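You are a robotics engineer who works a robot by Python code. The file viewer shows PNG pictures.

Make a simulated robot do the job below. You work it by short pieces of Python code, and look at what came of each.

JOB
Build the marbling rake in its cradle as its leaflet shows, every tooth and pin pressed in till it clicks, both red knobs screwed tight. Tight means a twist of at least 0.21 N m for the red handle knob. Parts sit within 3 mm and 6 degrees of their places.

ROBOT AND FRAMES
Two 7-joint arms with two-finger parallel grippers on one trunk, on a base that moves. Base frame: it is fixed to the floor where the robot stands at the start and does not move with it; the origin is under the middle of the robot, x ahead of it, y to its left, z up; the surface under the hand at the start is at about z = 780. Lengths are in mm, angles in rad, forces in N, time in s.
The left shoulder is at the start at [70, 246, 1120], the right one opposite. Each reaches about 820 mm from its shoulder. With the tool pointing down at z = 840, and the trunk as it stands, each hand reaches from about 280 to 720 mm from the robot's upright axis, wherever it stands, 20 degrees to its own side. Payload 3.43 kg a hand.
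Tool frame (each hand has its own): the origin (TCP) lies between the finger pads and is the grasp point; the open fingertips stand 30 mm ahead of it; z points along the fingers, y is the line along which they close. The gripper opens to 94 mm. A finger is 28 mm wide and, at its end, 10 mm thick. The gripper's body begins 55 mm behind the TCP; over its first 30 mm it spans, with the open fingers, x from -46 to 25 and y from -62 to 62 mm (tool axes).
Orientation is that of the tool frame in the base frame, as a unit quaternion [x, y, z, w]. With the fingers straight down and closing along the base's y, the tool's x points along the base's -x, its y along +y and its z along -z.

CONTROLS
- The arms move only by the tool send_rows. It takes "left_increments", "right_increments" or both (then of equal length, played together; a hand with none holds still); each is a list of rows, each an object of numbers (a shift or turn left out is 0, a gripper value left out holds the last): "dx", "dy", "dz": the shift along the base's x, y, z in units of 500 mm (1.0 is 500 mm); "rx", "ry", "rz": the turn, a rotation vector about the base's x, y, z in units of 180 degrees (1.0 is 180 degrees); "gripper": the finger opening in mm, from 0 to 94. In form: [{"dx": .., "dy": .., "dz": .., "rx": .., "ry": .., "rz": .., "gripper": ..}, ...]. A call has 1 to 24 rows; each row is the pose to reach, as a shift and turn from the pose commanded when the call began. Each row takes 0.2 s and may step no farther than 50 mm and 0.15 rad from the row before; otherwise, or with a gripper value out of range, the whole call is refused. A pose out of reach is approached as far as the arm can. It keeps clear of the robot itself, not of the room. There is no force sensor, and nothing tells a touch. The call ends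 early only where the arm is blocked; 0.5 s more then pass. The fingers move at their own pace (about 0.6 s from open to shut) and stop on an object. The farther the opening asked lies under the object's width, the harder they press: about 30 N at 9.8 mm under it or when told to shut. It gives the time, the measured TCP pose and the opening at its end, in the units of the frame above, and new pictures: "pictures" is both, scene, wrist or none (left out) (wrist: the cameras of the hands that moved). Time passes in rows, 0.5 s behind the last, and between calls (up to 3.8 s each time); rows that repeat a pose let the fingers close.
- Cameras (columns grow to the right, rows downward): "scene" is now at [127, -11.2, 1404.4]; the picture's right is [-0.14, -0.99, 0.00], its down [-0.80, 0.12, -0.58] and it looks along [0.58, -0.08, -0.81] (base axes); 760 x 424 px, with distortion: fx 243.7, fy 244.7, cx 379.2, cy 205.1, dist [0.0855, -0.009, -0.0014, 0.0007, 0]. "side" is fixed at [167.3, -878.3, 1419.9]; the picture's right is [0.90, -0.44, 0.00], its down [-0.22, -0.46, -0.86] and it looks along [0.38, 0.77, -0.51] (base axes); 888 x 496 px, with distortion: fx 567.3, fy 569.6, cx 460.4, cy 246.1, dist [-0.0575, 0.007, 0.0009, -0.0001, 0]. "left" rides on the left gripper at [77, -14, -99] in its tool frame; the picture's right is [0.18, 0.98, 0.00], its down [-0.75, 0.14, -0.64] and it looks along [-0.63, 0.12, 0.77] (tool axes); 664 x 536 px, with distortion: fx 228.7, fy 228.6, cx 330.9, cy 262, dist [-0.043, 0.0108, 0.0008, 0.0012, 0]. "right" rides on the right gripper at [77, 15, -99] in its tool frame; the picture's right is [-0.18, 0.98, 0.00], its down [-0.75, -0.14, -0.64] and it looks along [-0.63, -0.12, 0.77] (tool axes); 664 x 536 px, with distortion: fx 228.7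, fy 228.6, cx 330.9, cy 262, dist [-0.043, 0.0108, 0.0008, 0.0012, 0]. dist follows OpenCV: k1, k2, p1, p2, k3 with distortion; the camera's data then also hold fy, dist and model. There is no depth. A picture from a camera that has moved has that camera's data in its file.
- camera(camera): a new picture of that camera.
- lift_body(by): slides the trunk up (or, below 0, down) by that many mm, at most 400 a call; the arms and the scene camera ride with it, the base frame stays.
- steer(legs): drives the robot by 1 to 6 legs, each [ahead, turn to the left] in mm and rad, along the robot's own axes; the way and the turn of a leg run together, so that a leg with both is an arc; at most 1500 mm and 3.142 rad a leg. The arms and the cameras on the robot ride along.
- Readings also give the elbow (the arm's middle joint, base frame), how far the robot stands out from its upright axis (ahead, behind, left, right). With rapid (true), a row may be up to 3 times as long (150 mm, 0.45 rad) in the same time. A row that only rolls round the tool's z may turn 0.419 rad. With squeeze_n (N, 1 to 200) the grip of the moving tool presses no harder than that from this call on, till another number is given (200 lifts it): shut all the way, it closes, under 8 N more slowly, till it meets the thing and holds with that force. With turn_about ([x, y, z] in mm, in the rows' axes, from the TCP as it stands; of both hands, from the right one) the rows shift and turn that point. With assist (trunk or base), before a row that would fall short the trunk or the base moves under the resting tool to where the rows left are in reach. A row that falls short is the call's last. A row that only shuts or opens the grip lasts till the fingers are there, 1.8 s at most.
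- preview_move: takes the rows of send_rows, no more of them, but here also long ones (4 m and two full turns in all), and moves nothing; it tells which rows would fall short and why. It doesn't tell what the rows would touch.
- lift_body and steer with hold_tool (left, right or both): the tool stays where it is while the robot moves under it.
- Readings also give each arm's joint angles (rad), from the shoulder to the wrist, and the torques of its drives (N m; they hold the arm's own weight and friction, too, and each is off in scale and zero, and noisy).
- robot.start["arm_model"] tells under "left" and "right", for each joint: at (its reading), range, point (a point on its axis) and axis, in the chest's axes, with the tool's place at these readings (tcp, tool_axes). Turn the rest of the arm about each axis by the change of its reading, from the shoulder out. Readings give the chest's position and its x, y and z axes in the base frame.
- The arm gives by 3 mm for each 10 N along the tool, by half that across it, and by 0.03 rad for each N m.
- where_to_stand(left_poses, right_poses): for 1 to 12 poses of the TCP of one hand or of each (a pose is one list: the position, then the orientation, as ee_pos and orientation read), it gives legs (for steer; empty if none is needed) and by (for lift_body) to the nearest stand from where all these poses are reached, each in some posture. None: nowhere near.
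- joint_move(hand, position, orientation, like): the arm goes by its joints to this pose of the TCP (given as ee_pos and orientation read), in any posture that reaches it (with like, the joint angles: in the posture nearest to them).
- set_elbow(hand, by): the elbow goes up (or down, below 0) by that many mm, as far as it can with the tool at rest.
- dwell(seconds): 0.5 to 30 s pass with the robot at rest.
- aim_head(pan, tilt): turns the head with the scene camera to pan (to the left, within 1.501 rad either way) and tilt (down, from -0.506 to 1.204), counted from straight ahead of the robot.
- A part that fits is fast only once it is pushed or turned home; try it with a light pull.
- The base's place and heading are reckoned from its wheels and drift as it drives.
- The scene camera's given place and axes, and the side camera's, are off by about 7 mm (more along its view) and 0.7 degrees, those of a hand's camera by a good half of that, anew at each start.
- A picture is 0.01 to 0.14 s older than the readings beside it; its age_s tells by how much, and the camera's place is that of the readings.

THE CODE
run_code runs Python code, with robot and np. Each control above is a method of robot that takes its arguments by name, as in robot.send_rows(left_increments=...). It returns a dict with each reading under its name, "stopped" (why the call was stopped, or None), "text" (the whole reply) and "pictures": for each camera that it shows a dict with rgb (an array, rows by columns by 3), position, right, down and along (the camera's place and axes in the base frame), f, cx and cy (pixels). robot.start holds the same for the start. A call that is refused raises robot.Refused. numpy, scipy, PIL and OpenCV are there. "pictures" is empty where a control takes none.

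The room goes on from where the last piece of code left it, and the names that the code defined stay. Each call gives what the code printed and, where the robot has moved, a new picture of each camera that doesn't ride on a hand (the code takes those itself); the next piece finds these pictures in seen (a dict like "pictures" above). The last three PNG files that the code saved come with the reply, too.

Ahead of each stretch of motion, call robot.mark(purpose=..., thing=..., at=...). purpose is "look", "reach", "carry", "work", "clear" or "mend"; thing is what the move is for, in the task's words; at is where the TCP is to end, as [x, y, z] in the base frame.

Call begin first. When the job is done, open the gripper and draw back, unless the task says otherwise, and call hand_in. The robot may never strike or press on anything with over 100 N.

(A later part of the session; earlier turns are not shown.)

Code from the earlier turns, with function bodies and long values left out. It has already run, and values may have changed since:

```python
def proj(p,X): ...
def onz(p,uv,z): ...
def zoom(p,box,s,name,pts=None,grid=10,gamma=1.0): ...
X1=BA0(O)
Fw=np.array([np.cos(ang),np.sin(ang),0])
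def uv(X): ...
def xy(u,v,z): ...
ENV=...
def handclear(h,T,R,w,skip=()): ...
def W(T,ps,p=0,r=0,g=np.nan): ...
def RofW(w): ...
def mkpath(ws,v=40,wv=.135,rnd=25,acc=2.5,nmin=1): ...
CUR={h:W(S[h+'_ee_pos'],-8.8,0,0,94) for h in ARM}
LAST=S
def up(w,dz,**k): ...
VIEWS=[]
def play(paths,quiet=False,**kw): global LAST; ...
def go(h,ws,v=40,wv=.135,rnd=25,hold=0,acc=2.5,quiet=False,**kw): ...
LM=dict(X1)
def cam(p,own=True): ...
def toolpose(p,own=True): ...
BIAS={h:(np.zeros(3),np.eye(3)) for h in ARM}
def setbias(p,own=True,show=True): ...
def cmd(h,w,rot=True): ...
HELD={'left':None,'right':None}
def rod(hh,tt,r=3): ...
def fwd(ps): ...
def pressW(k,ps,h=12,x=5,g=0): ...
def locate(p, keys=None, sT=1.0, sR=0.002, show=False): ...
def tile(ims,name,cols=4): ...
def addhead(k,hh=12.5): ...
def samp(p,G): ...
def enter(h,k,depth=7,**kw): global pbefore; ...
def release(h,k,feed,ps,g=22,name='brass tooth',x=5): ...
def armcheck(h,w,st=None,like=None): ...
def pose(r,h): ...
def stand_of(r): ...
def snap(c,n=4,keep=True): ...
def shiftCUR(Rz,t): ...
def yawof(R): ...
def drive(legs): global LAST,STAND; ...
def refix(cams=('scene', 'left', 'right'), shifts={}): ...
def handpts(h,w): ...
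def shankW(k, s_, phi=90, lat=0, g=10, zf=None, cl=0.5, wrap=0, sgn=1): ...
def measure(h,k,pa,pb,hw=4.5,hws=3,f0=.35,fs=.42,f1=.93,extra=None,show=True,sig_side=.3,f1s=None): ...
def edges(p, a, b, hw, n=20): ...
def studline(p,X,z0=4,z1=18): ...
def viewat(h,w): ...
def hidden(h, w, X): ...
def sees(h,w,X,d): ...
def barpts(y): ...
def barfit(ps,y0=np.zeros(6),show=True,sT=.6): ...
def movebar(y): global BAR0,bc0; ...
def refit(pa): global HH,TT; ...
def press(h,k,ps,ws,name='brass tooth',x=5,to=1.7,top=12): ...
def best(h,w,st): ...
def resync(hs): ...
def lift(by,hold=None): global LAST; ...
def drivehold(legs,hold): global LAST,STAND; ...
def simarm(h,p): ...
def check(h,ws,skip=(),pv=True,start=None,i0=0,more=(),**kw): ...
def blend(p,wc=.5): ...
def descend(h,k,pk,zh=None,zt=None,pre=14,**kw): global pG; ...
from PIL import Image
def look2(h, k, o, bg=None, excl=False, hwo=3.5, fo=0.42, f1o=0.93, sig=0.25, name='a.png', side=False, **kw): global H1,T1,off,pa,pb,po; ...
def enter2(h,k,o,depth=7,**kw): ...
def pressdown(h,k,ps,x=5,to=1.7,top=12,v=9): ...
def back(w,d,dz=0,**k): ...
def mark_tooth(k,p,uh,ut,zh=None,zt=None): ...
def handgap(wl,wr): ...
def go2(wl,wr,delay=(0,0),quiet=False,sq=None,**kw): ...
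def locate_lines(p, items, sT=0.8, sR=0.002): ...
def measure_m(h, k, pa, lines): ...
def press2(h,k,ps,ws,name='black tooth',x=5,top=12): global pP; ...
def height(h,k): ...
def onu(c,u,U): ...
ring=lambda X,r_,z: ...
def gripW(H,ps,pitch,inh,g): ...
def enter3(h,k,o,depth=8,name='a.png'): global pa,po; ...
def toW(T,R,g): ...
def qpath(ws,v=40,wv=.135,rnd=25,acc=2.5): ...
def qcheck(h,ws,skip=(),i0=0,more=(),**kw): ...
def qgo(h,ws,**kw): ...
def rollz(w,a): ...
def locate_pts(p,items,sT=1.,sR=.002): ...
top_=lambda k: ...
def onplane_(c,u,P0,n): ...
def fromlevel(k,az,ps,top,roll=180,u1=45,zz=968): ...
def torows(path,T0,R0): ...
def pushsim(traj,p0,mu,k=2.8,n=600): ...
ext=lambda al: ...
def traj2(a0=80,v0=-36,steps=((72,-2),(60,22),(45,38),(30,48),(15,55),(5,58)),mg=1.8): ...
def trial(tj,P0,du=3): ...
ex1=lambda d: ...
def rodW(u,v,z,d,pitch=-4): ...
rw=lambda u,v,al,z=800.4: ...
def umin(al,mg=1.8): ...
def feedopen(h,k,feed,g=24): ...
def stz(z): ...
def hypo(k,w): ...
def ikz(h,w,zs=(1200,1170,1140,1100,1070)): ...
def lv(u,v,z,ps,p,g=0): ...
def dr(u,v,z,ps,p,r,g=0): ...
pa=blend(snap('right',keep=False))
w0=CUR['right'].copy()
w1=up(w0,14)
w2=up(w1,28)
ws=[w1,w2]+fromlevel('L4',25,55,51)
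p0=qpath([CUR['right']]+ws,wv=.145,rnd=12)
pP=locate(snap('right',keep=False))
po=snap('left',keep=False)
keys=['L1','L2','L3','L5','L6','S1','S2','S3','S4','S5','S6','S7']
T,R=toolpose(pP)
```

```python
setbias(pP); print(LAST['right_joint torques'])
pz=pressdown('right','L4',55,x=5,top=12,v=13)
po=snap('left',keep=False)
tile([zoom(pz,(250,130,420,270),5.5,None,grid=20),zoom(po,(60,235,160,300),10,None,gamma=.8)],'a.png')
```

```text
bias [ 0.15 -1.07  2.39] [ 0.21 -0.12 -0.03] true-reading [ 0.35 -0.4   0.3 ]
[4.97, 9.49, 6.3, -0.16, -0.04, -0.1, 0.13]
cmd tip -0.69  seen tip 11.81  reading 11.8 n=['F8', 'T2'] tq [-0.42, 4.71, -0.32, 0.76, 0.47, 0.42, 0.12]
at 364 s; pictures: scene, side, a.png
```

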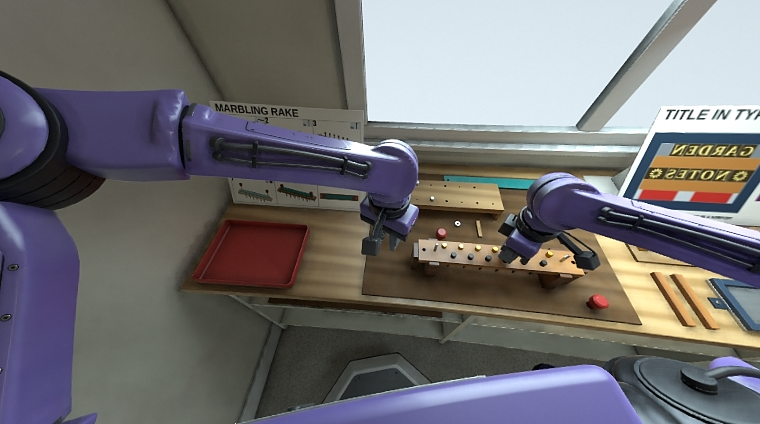

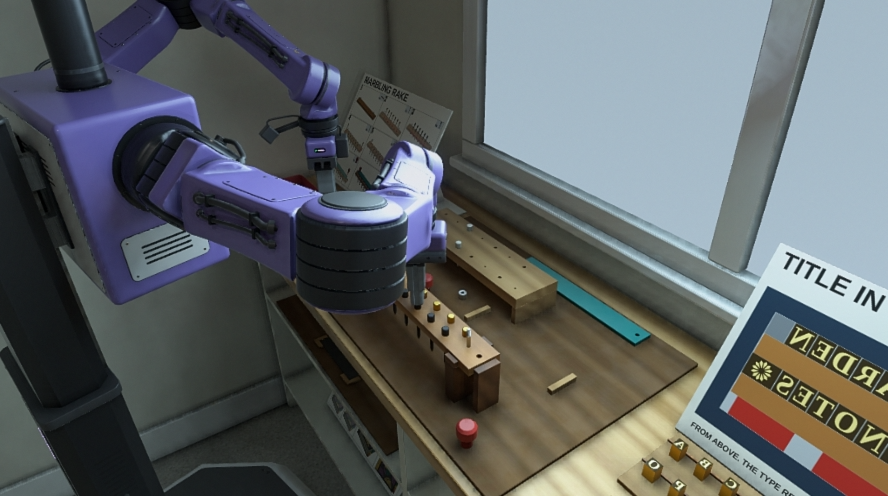

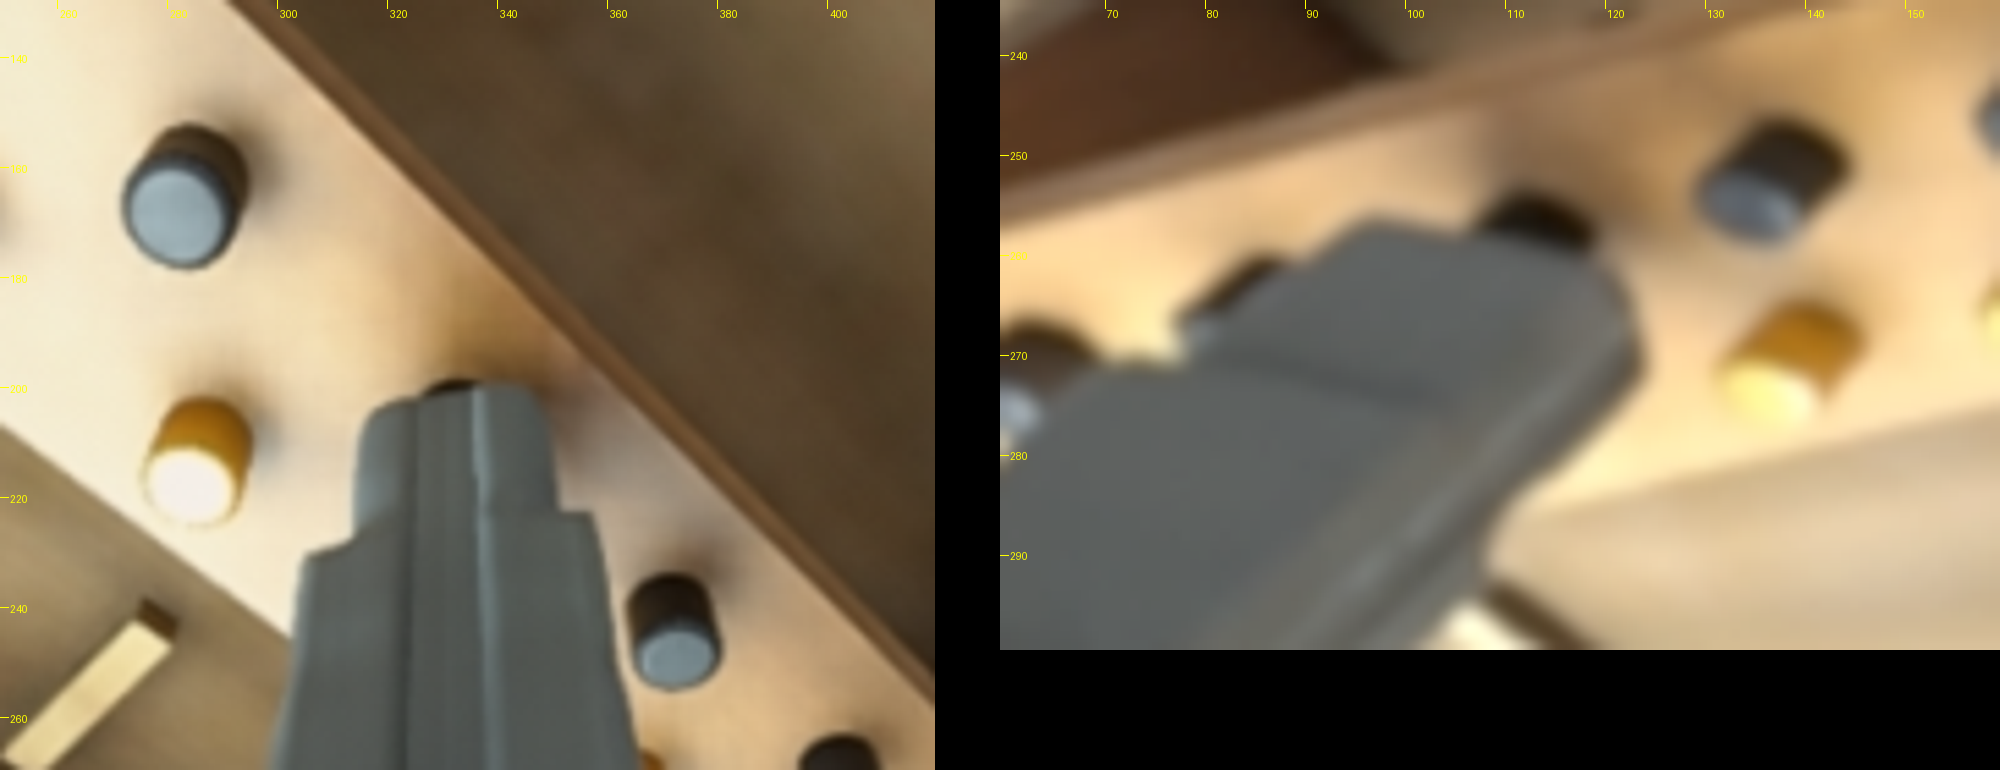

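```python
pS=snap('side',8,keep=False); pc=snap('scene',8,keep=False); po=snap('left',8,keep=False)
def boxedges(k):
    b=ENV[k]; return [xy(u,v,z) for u in b[0:2] for v in b[2:4] for z in b[4:6]]
i1=zoom(pS,(430,325,515,420),10,None,pts=proj(cam(pS),boxedges('cr2')+boxedges('ce2')+[LM['E2']]),gamma=.6)
i2=zoom(po,(200,165,310,275),8.6,None,pts=proj(cam(po),boxedges('cr1')+boxedges('ce1')+[LM['E1']]),gamma=.6)
tile([i1,i2],'a.png')
tile([zoom(pc,(400,230,470,290),13,None,gamma=.6),zoom(pc,(530,240,600,300),13,None,gamma=.6)],'b.png')
print(len(VIEWS),[(i,v['cam'],round(v['t'])) for i,v in enumerate(VIEWS)])
```

```text
27 [(0, 'scene', 0), (1, 'side', 0), (2, 'left', 0), (3, 'right', 0), (4, 'left', 4), (5, 'left', 5), (6, 'left', 6), (7, 'left', 14), (8, 'side', 14), (9, 'right', 14), (10, 'left', 15), (11, 'left', 16), (12, 'left', 21), (13, 'right', 21), (14, 'left', 32), (15, 'left', 33), (16, 'left', 42), (17, 'left', 59), (18, 'left', 61), (19, 'left', 63), (20, 'left', 71), (21, 'right', 71), (22, 'left', 72), (23, 'right', 72), (24, 'right', 80), (25, 'left', 80), (26, 'right', 116)]
at 364 s; pictures: a.png, b.png
```

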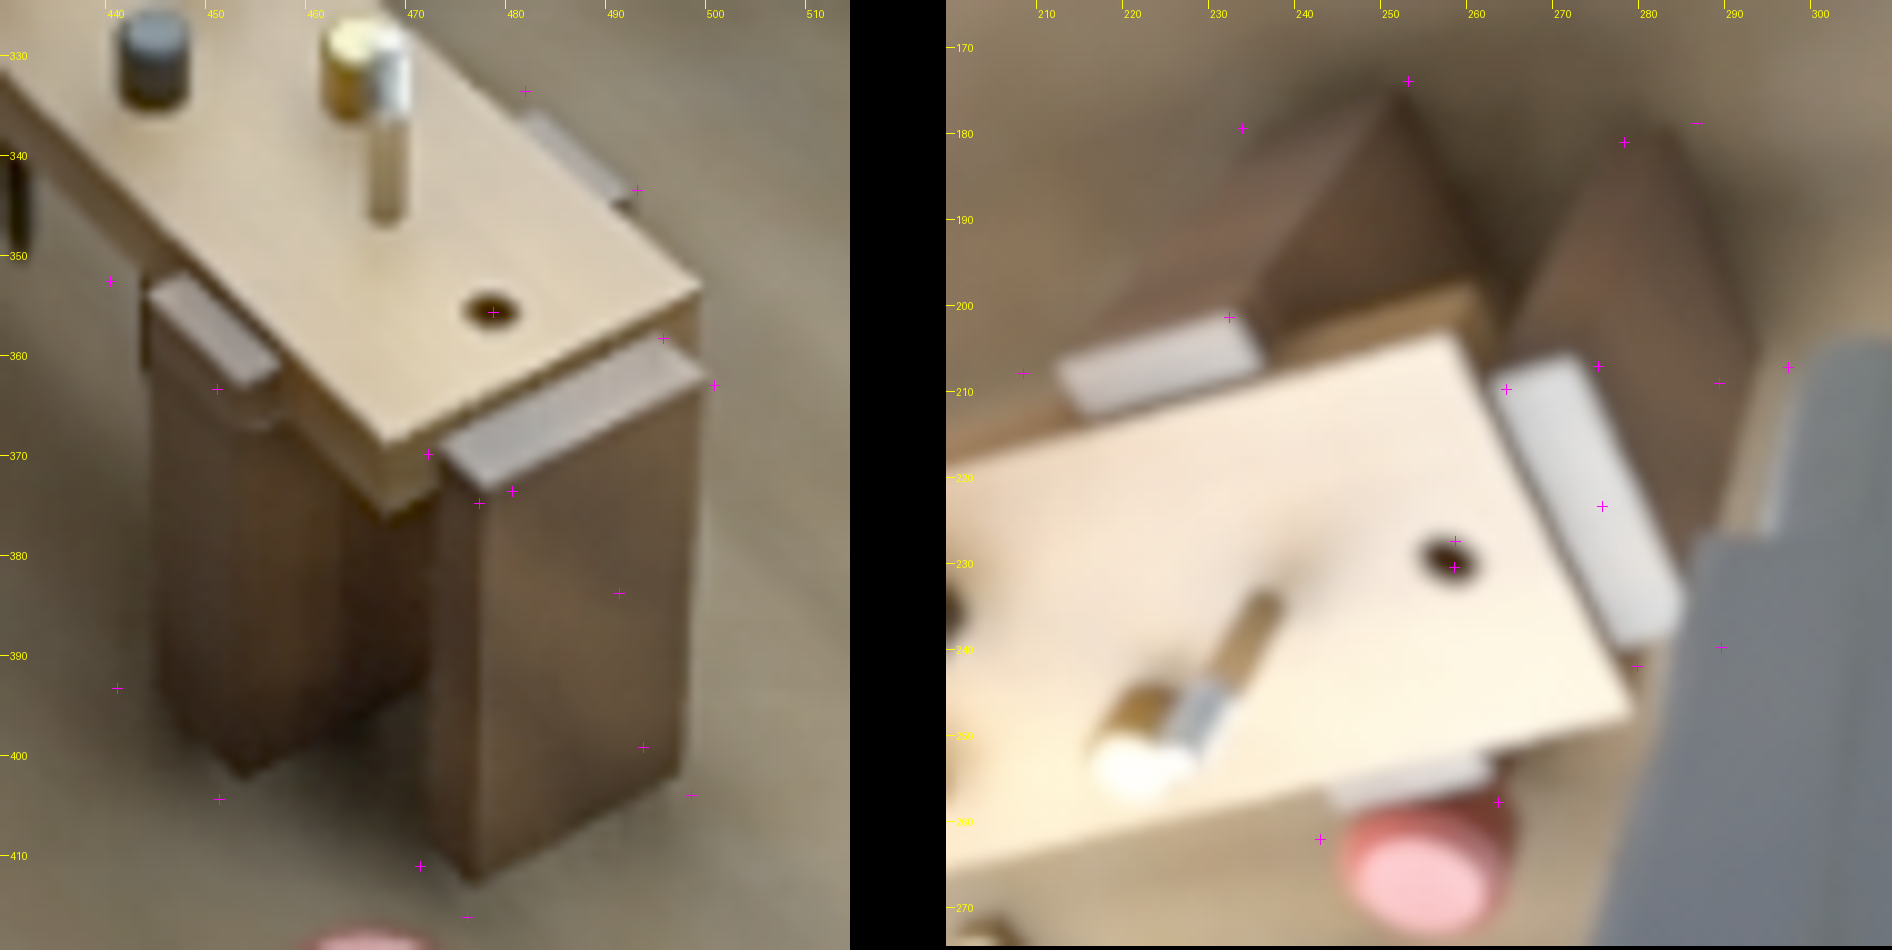

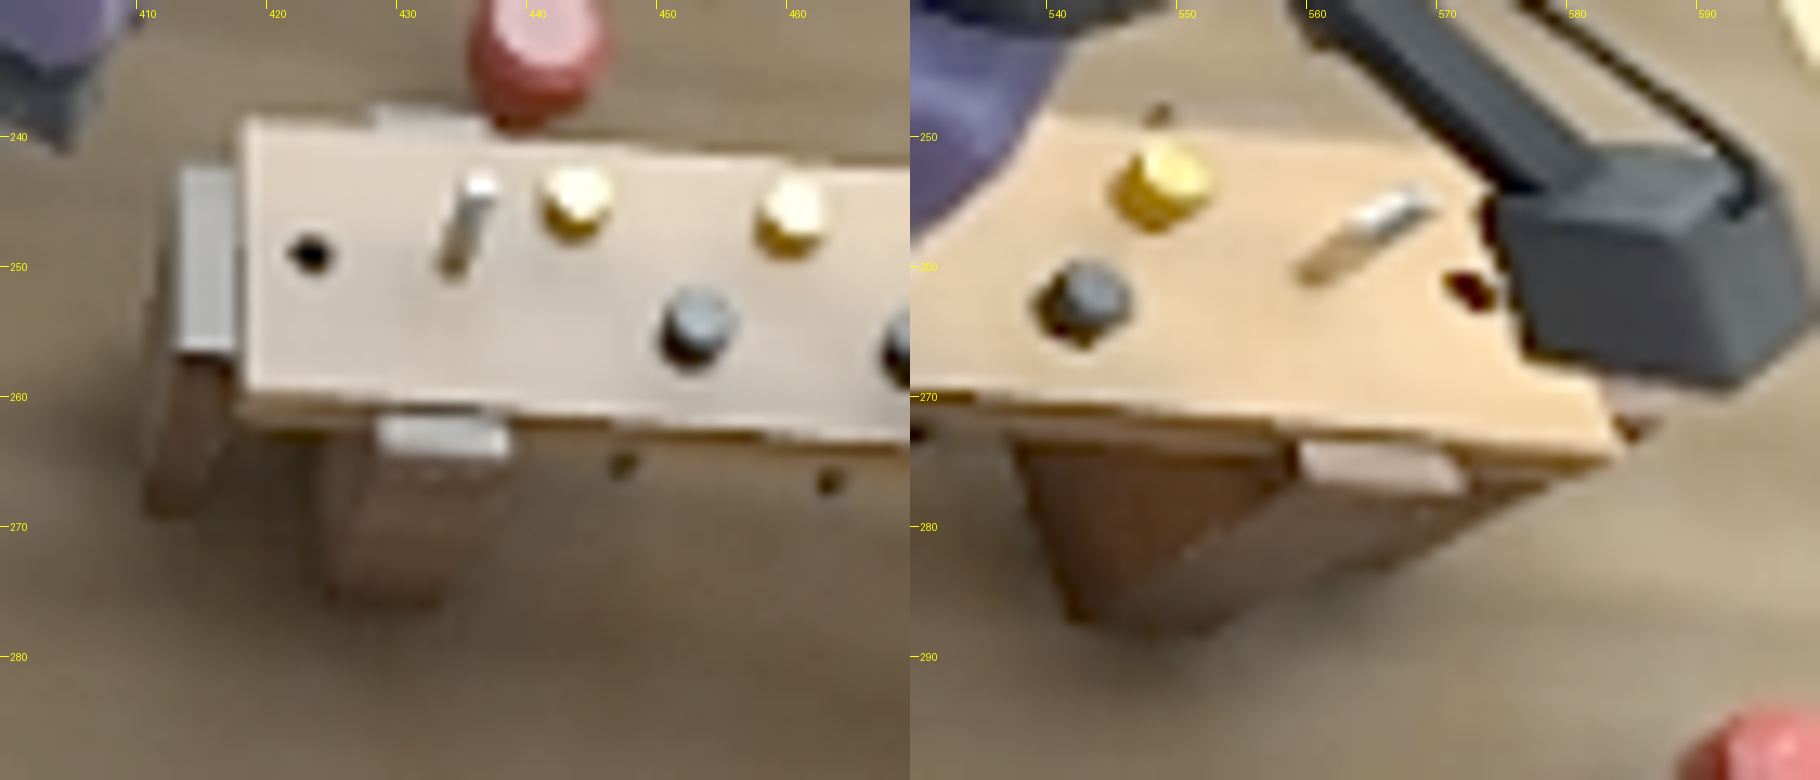

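```python
addhead('L4')
for uu,vv,zz,ps in ((-20,320,935,-25),(-10,315,940,-10),(0,310,945,0),(10,310,950,-15)):
    w=W(xy(uu,vv,zz),ps,0,0,0)
    wr=W(LM['E1']+[0,0,9+45+30],90,0,0,13)
    print(uu,vv,zz,ps,[sees('left',w,X,Fw) for X in (LM['E1'],LM['E1']+[0,0,50])],handgap(w,wr),armcheck('left',w))
print(armcheck('left',pressW('E1',0,12)),handclear('left',pressW('E1',0,12)[:3],RofW(pressW('E1',0,12)),1))
Hw=LM['W1']-[0,0,5.6]
wp=gripW(Hw,90,0,(2,0,27.4),26); print(wp,uv(wp[:3])); wh=up(wp,38)
check('right',[up(CUR['right'],45),cmd('right',up(wh,10)),cmd('right',wh)],i0=2,more=[cmd('right',wp)])
print(sees('right',wh,LM['W1'],Fw))
```

```text
-20 320 935 -25 [(array([177., 264.]), np.float64(5.7), np.float64(0.97)), (array([144., 305.]), np.float64(2.4), np.float64(0.8))] 47.6 arm env 93..230 q4 1.88
-10 315 940 -10 [(array([149., 214.]), np.float64(19.0), np.float64(0.82)), (array([103., 250.]), np.float64(16.2), np.float64(0.65))] 41.0 arm env 100..230 q4 1.83
0 310 945 0 [(array([140., 168.]), np.float64(29.4), np.float64(0.71)), (array([ 84., 196.]), np.float64(26.4), np.float64(0.55))] 35.2 arm env 108..231 q4 1.78
10 310 950 -15 [(array([157., 200.]), np.float64(22.2), np.float64(0.79)), (array([114., 232.]), np.float64(17.7), np.float64(0.62))] 35.3 arm env 113..235 q4 1.74
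arm env 121..146 q4 1.37 ((np.float64(5.9), 'stud1'), (np.float64(65.0), 'stud1'))
[598.99  -1.39 876.33  90.     0.     0.    26.  ] [181.17 137.52 876.33]
11 rows; fingers 27.0 hS4 @3; body 103.0 stud1 @5 arm 78 q [ 0.99  0.67  2.24  1.54 -1.21 -2.29  0.16] True OK
(array([334., 198.]), np.float64(11.1), np.float64(0.75))
at 364 s; pictures: scene, side
```

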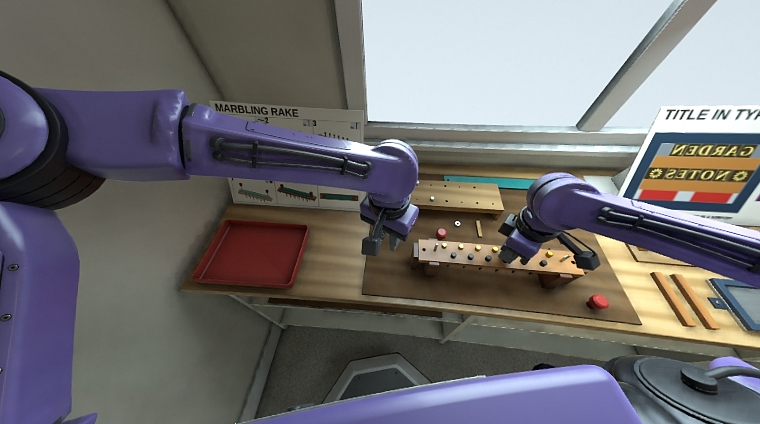

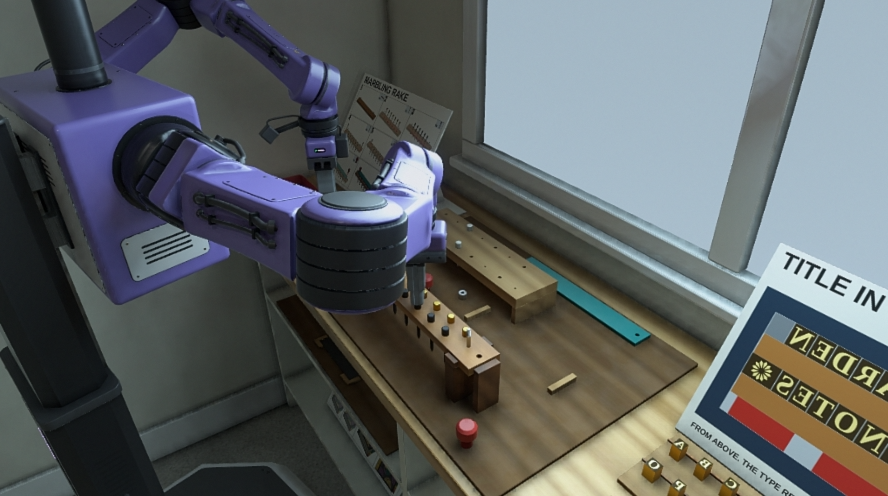

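```python
OBS2=W(xy(-5,318,943),-5,0,0,0)
robot.mark(purpose='reach',thing='first white pin',at=wp[:3].tolist())
BIAS['right']=(np.array([.5,-.3,2.2]),np.eye(3))
w1=up(CUR['right'],45); wm=cmd('right',up(wh,16)); wm[:2]=wm[:2]*.85+w1[:2]*.15
if check('left',[OBS2]) and check('right',[w1,wm,cmd('right',wh)],i0=2):
    go2([OBS2],[w1,wm,cmd('right',wh)],delay=(2,0))
    pH=locate(snap('right',keep=False)); print(pH['obs'].keys()); setbias(pH)
    u=proj(cam(pH),[LM['W1'],LM['W1']-[0,0,11.2]])
    tile([zoom(pH,(300,160,370,230),12,None,pts=u,gamma=1.3),zoom(pH,(130,40,530,320),2.8,None,grid=40)],'a.png')
```

```text
6 rows; fingers 95.2 ce1 @0; body 146.5 stud1 @2 arm 148 q [ 2.1   0.18  1.01  1.81 -0.76 -1.24  1.37] True OK
10 rows; fingers 27.8 W1 @9; body 105.2 stud1 @5 arm 77 q [ 0.98  0.68  2.24  1.55 -1.21 -2.28  0.15] True OK
gap 147.5
t=366.7 left T=[387.32 146.95 943.4 ] err=[-0.09 -1.54  0.4 ] rot=[-0.11 -0.12  0.33] w=0.0 q=[ 2.11  0.19  1.01  1.83 -0.76 -1.24  1.38] elb=[-156.  573. 1285.] chest=1152.3 
t=366.7 right T=[599.14  -1.81 914.1 ] err=[ 0.64 -0.73  1.97] rot=[-0.09  0.07  0.06] w=25.6 q=[ 1.09  0.73  2.09  1.56 -1.17 -2.17  0.13] elb=[ -43. -116. 1058.] chest=1152.3 
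dict_keys(['E1', 'F2', 'F3', 'F5', 'F6', 'B4', 'B5', 'B6', 'T1'])
bias [ 0.13 -0.25  1.82] [-0.13  0.06 -0.02] true-reading [-0.51  0.47 -0.15]
at 367 s; pictures: scene, side
```

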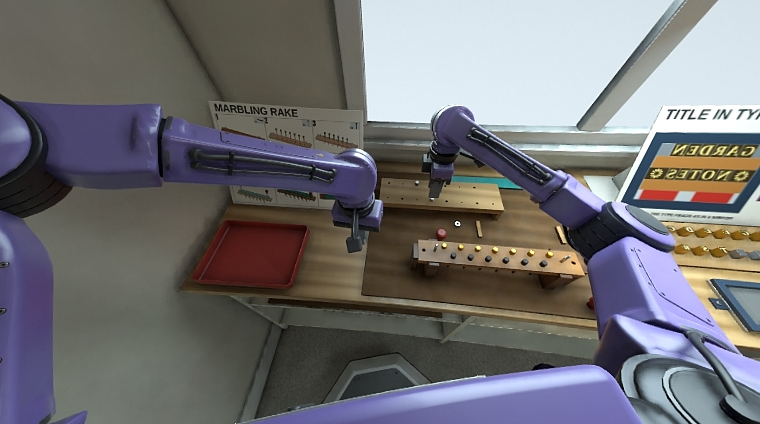

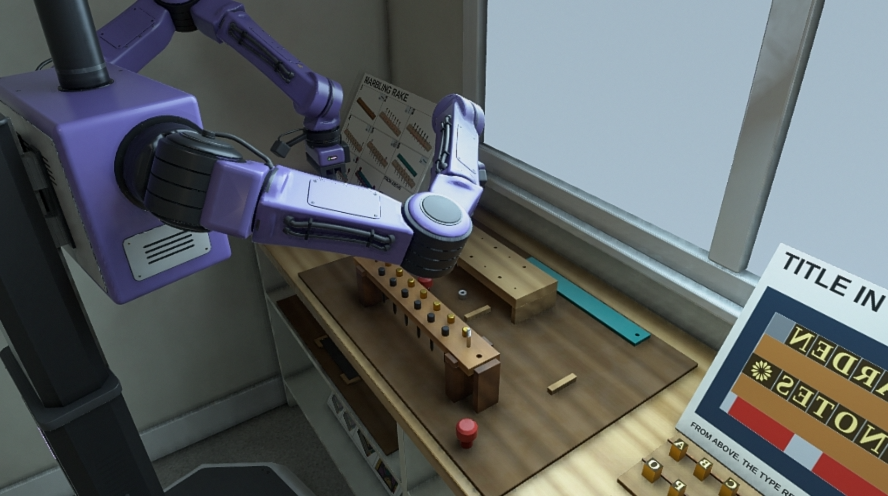

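```python
print(u)
zoom(pH,(300,160,370,230),12,'a.png',pts=u,gamma=1.3); zoom(pH,(130,40,660,320),2.8,'b.png',grid=40)
po=snap('left',keep=False); Image.fromarray(po['rgb']).resize((1328,1072),Image.BICUBIC).crop((0,100,1328,900)).save('c.png')
```

```text
[[332.93 198.37]
 [332.79 192.2 ]]
at 367 s; pictures: a.png, b.png, c.png
```

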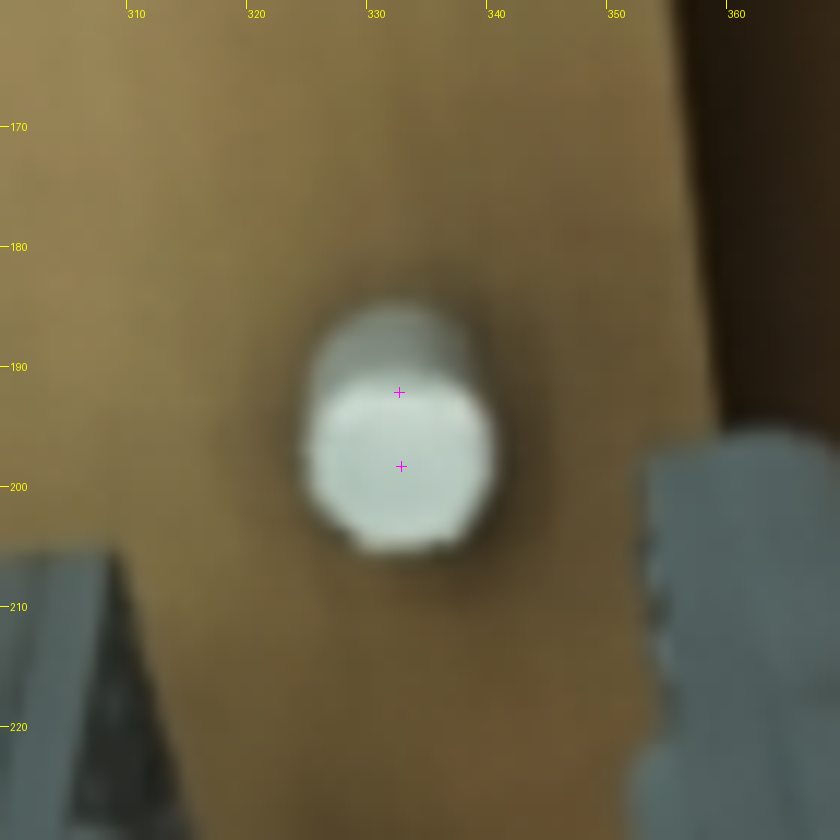

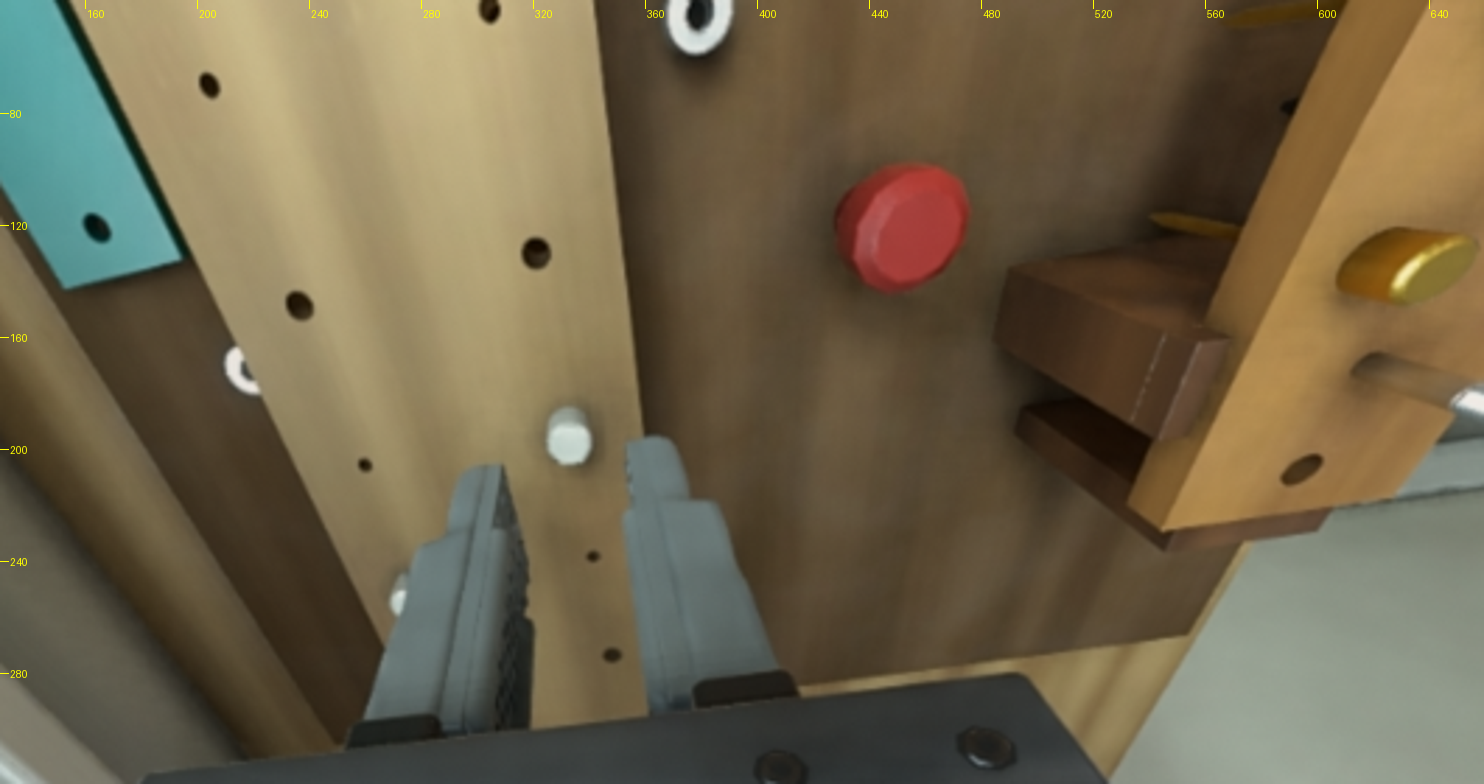

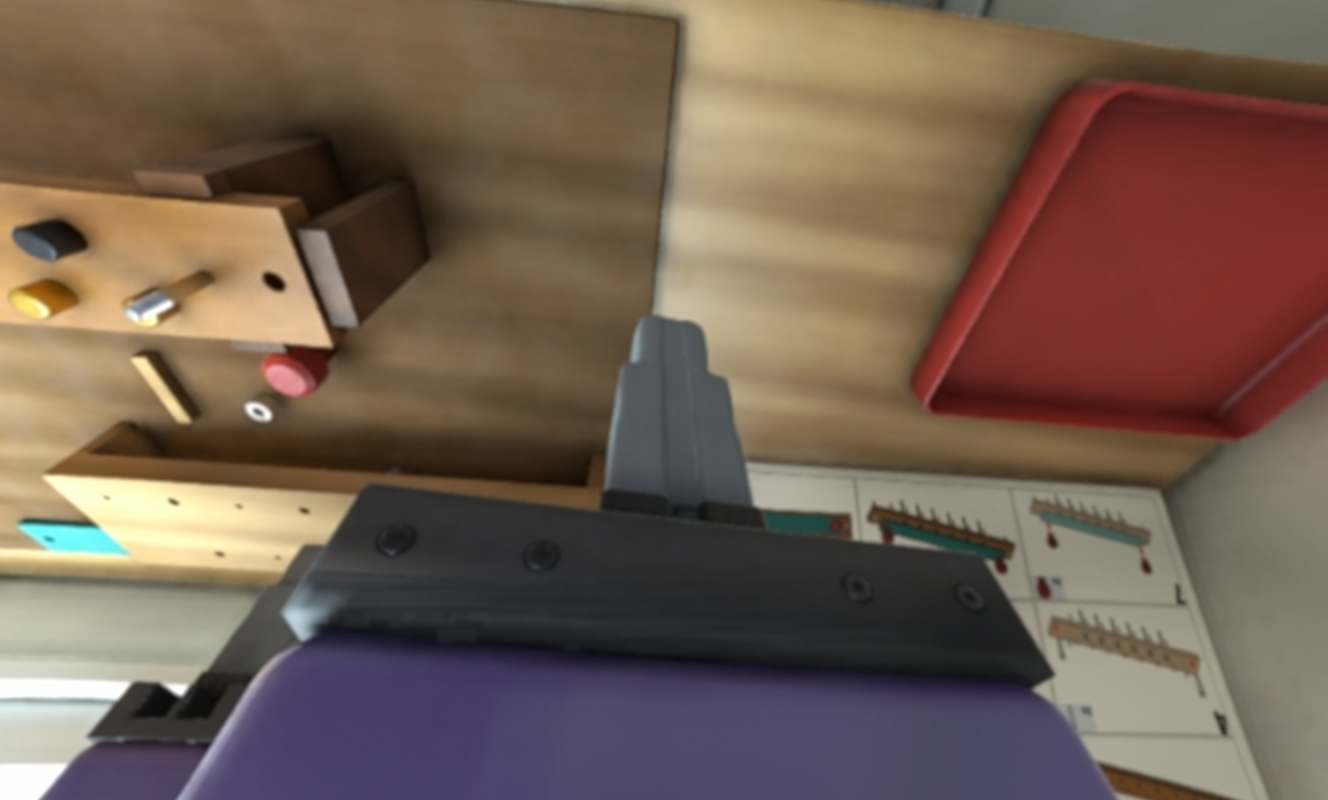

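```python
Xa=onz(cam(pH),np.array([332.8,197.8]),855.2); print(uv(Xa), uv((LM['F3']+LM['F5'])/2))
Hw=Xa-[0,0,6]; wp=gripW(Hw,90,0,(2,0,27.3),26); c=cmd('right',wp)
p=mkpath([CUR['right'],c],v=20,acc=2); c2=c.copy(); c2[6]=0
play({'right':np.vstack([p,[c],[c2]*4])},squeeze_n=40)
pG=locate(snap('right',keep=False)); T,R=toolpose(pG); print(pG['obs'].keys(),R.T@(Hw-T))
zoom(pG,(290,160,380,260),9,'a.png',pts=proj(cam(pG),[Xa,Xa-[0,0,12]]))
```

```text
[181.13 134.76 855.2 ] [181.05 135.46 843.2 ]
t=369.1 right T=[599.46  -4.01 876.3 ] err=[ 0.51 -2.12  1.62] rot=[-0.23  0.3   0.04] w=10.7 q=[ 1.02  0.72  2.1   1.53 -1.27 -2.08  0.05] elb=[ -46. -113. 1041.] chest=1151.1 
dict_keys(['F5', 'F6', 'B4', 'B5', 'B6', 'T1']) [ 1.45  0.61 28.55]
at 369 s; pictures: scene, side, a.png
```

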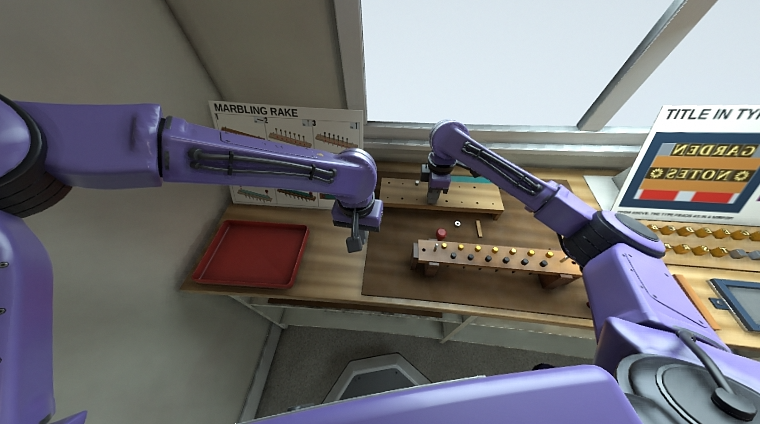

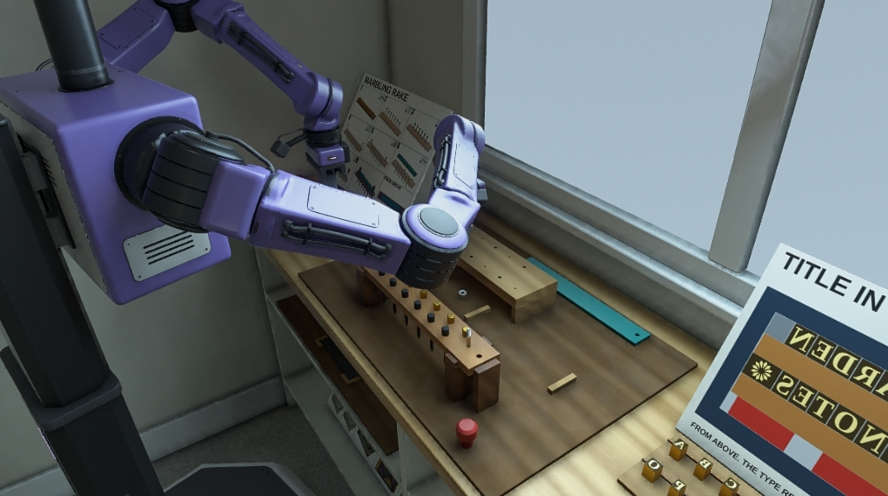

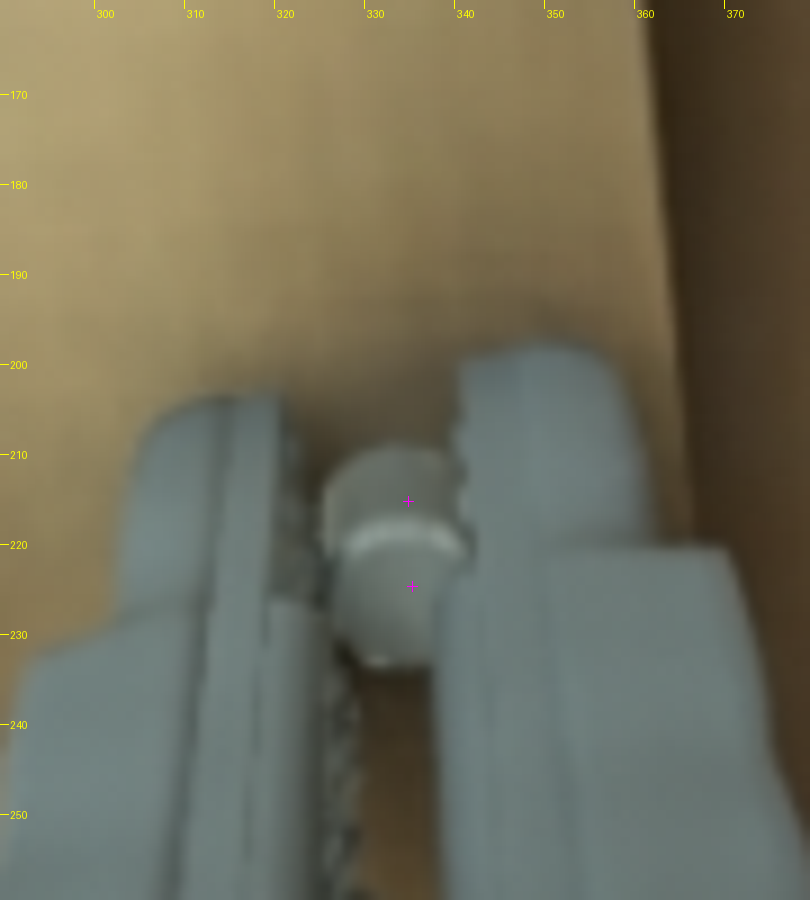

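```python
HH=np.array([.9,0,28.]); TT=np.array([.9,0,28.+49]); HELD['right']=rod(HH,TT); 
w1pin=ENV.pop('W1'); 
wt=W(LM['E1']+[0,0,13],90,0,0,0); wt[:3]-=RofW(wt)@TT
robot.mark(purpose='carry',thing='first white pin to the left end hole',at=wt[:3].tolist())
w0=CUR['right'].copy(); wa=up(w0,68); wb=cmd('right',up(wt,16)); wb[:2]=wb[:2]*.7+w0[:2]*.3
ws=[wa,wb,cmd('right',wt)]
if check('right',ws,i0=2,rnd=14,v=35):
    print(handgap(CUR['left'],wt))
    go('right',ws,rnd=14,v=35)
    pa=locate(snap('right',keep=False)); po=locate(snap('left',keep=False)); print(pa['obs'].keys(),po['obs'].keys())
    if pa.get('n',0)<4: pa=blend(pa)
    T,R=toolpose(pa); Hh,Tt=T+R@HH,T+R@TT; print('tip-hole',Tt-LM['E1'])
    u=proj(cam(po),[LM['E1'],Tt,Hh]); lo=(u.min(0)-22).astype(int); hi=(u.max(0)+22).astype(int); print(u)
    zoom(po,(lo[0],lo[1],hi[0],hi[1]),min(1000/(hi[1]-lo[1]),1300/(hi[0]-lo[0])),'a.png',pts=u,gamma=1,grid=5)
    u=proj(cam(pa),[LM['E1'],Tt,Hh]); print(u); zoom(pa,(295,135,375,240),9,'b.png',pts=u,grid=5)
```

```text
10 rows; fingers 28.1 stud1 @9; body 111.1 stud1 @9 held [-11, -10, 14, 29, 53, 54, 34, 19, 13, 11] arm 81 q [ 1.18  0.92  1.96  2.24 -0.93 -2.21  0.7 ] True OK
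43.2
t=371.6 right T=[416.01   0.03 961.6 ] err=[-0.13  0.59  2.08] rot=[-0.29  0.05 -0.05] w=10.7 q=[ 1.18  0.93  1.97  2.24 -0.92 -2.22  0.71] elb=[ -60. -164. 1088.] chest=1152.9 
dict_keys(['E1', 'F1', 'F2', 'F3', 'F5', 'F6', 'B1', 'B2', 'B4', 'B5']) dict_keys(['E1', 'F5', 'F6', 'F7', 'B7'])
tip-hole [ 0.84  0.8  14.01]
[[136.75 190.3 ]
 [125.87 199.21]
 [ 67.07 236.  ]]
[[334.34 182.54]
 [333.52 190.09]
 [334.31 221.1 ]]
at 372 s; pictures: scene, side, a.png, b.png
```

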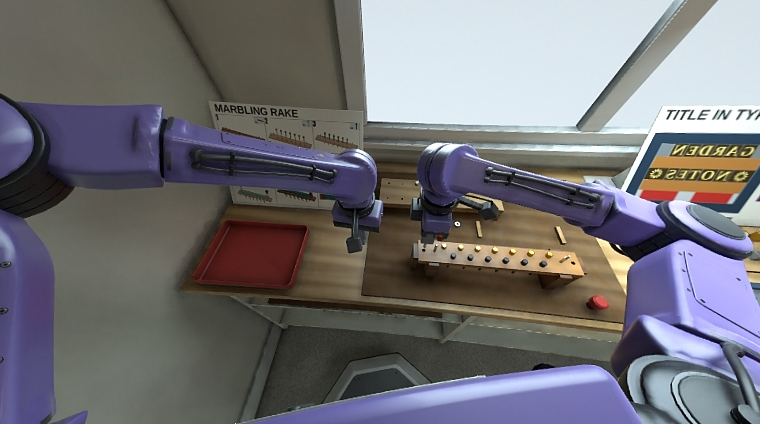

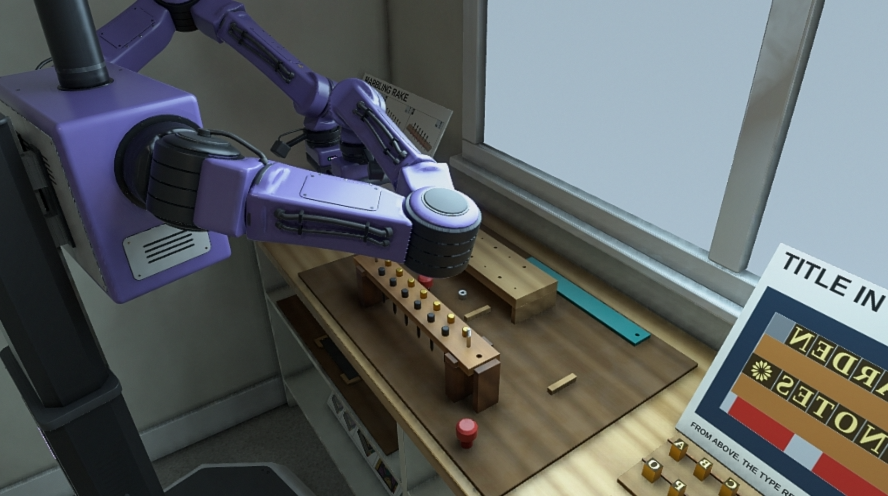

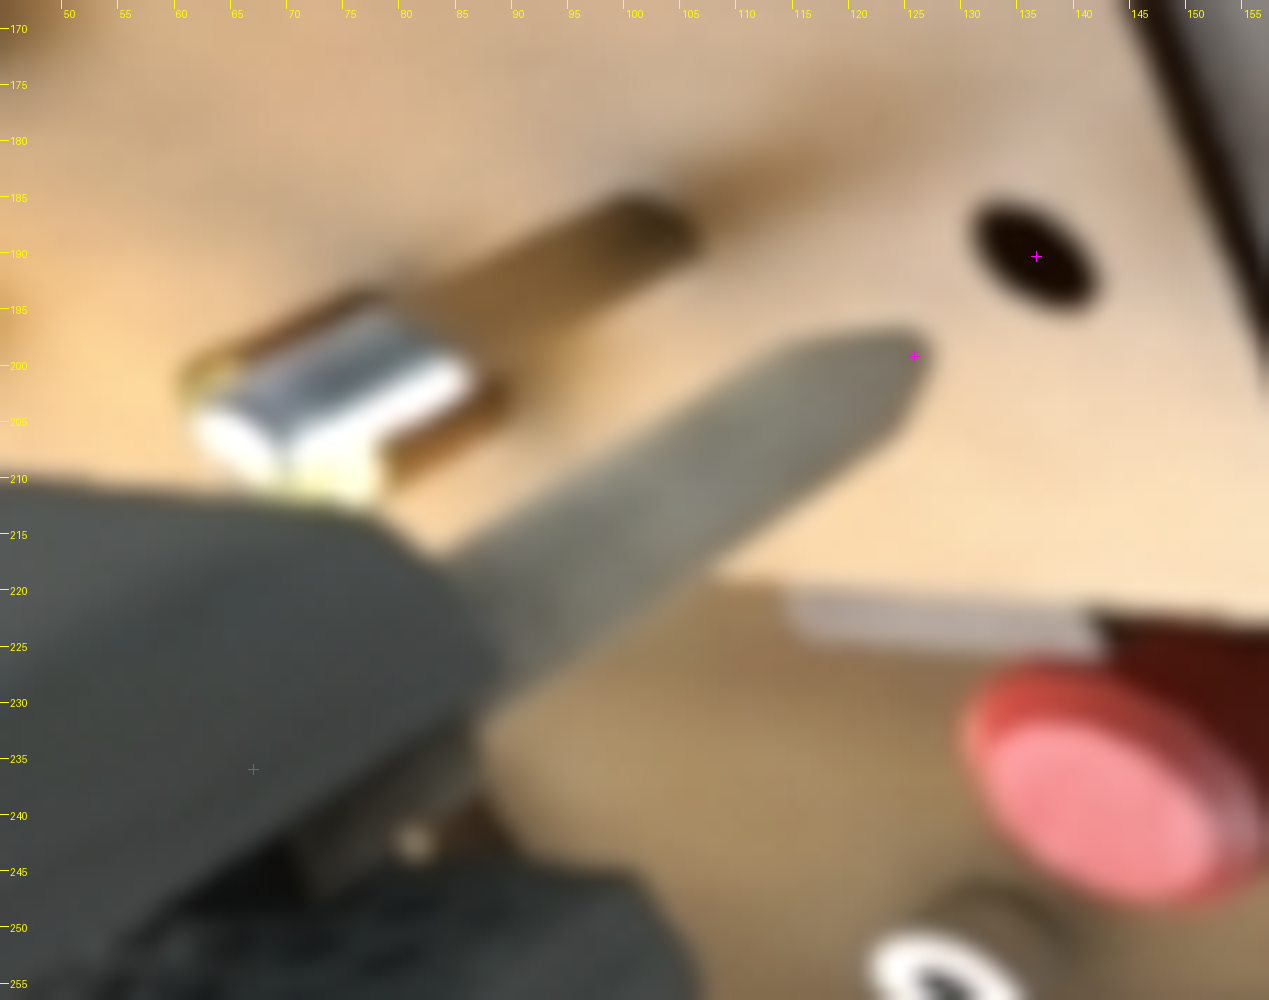

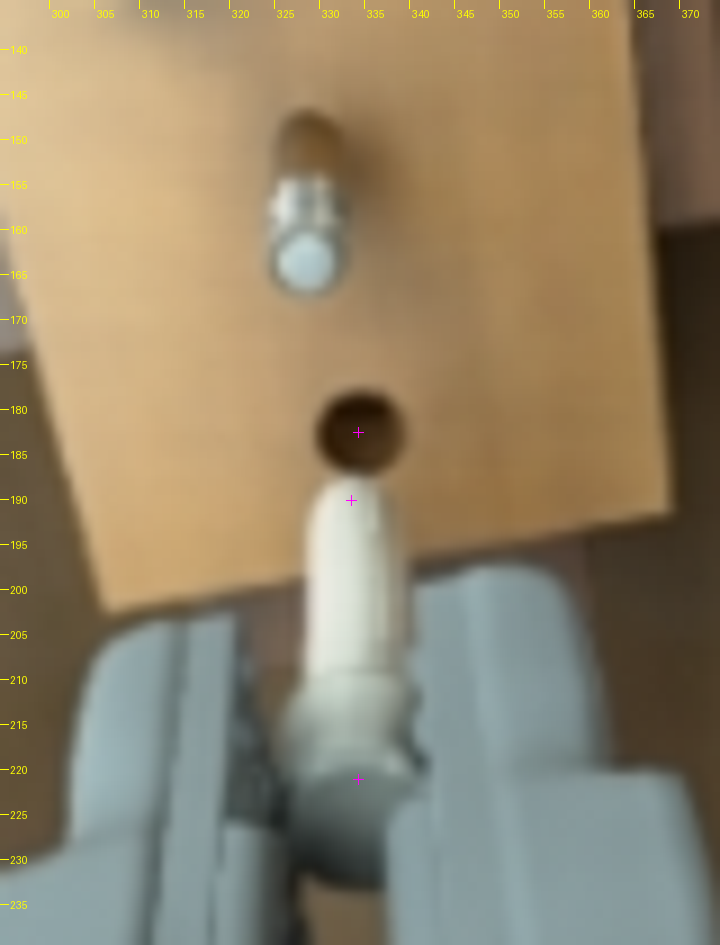

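```python
off=Tt-LM['E1']; c=CUR['right'].copy(); c[:2]-=off[:2]*.9; c1=up(c,-5); c2=up(c,-off[2]-7); c3=up(c,-off[2]-22)
p=np.vstack([[c1],mkpath([c1,c2],v=5,acc=.3),mkpath([c2,c3],v=7,acc=.8)]); play({'right':p})
pa=blend(snap('right',keep=False)); po=locate(snap('left',keep=False),[j for j in X1 if j!='E1']); print(LAST['right_joint torques'])
tile([zoom(pa,(295,150,375,245),9,None,grid=5),zoom(po,(70,165,170,250),10,None,grid=5,pts=proj(cam(po),[LM['E1'],LM['E1']+[0,0,21]]))],'a.png')
```

```text
t=373.7 right T=[415.12  -1.38 925.8 ] err=[-0.26 -0.09  2.29] rot=[-0.22  0.14  0.04] w=10.7 q=[ 1.09  0.93  1.95  2.24 -1.06 -2.14  0.64] elb=[ -65. -165. 1070.] chest=1152.9 
[9.55, 2.6, 6.45, 1.09, -0.05, 0.0, 0.04]
at 374 s; pictures: scene, side, a.png
```

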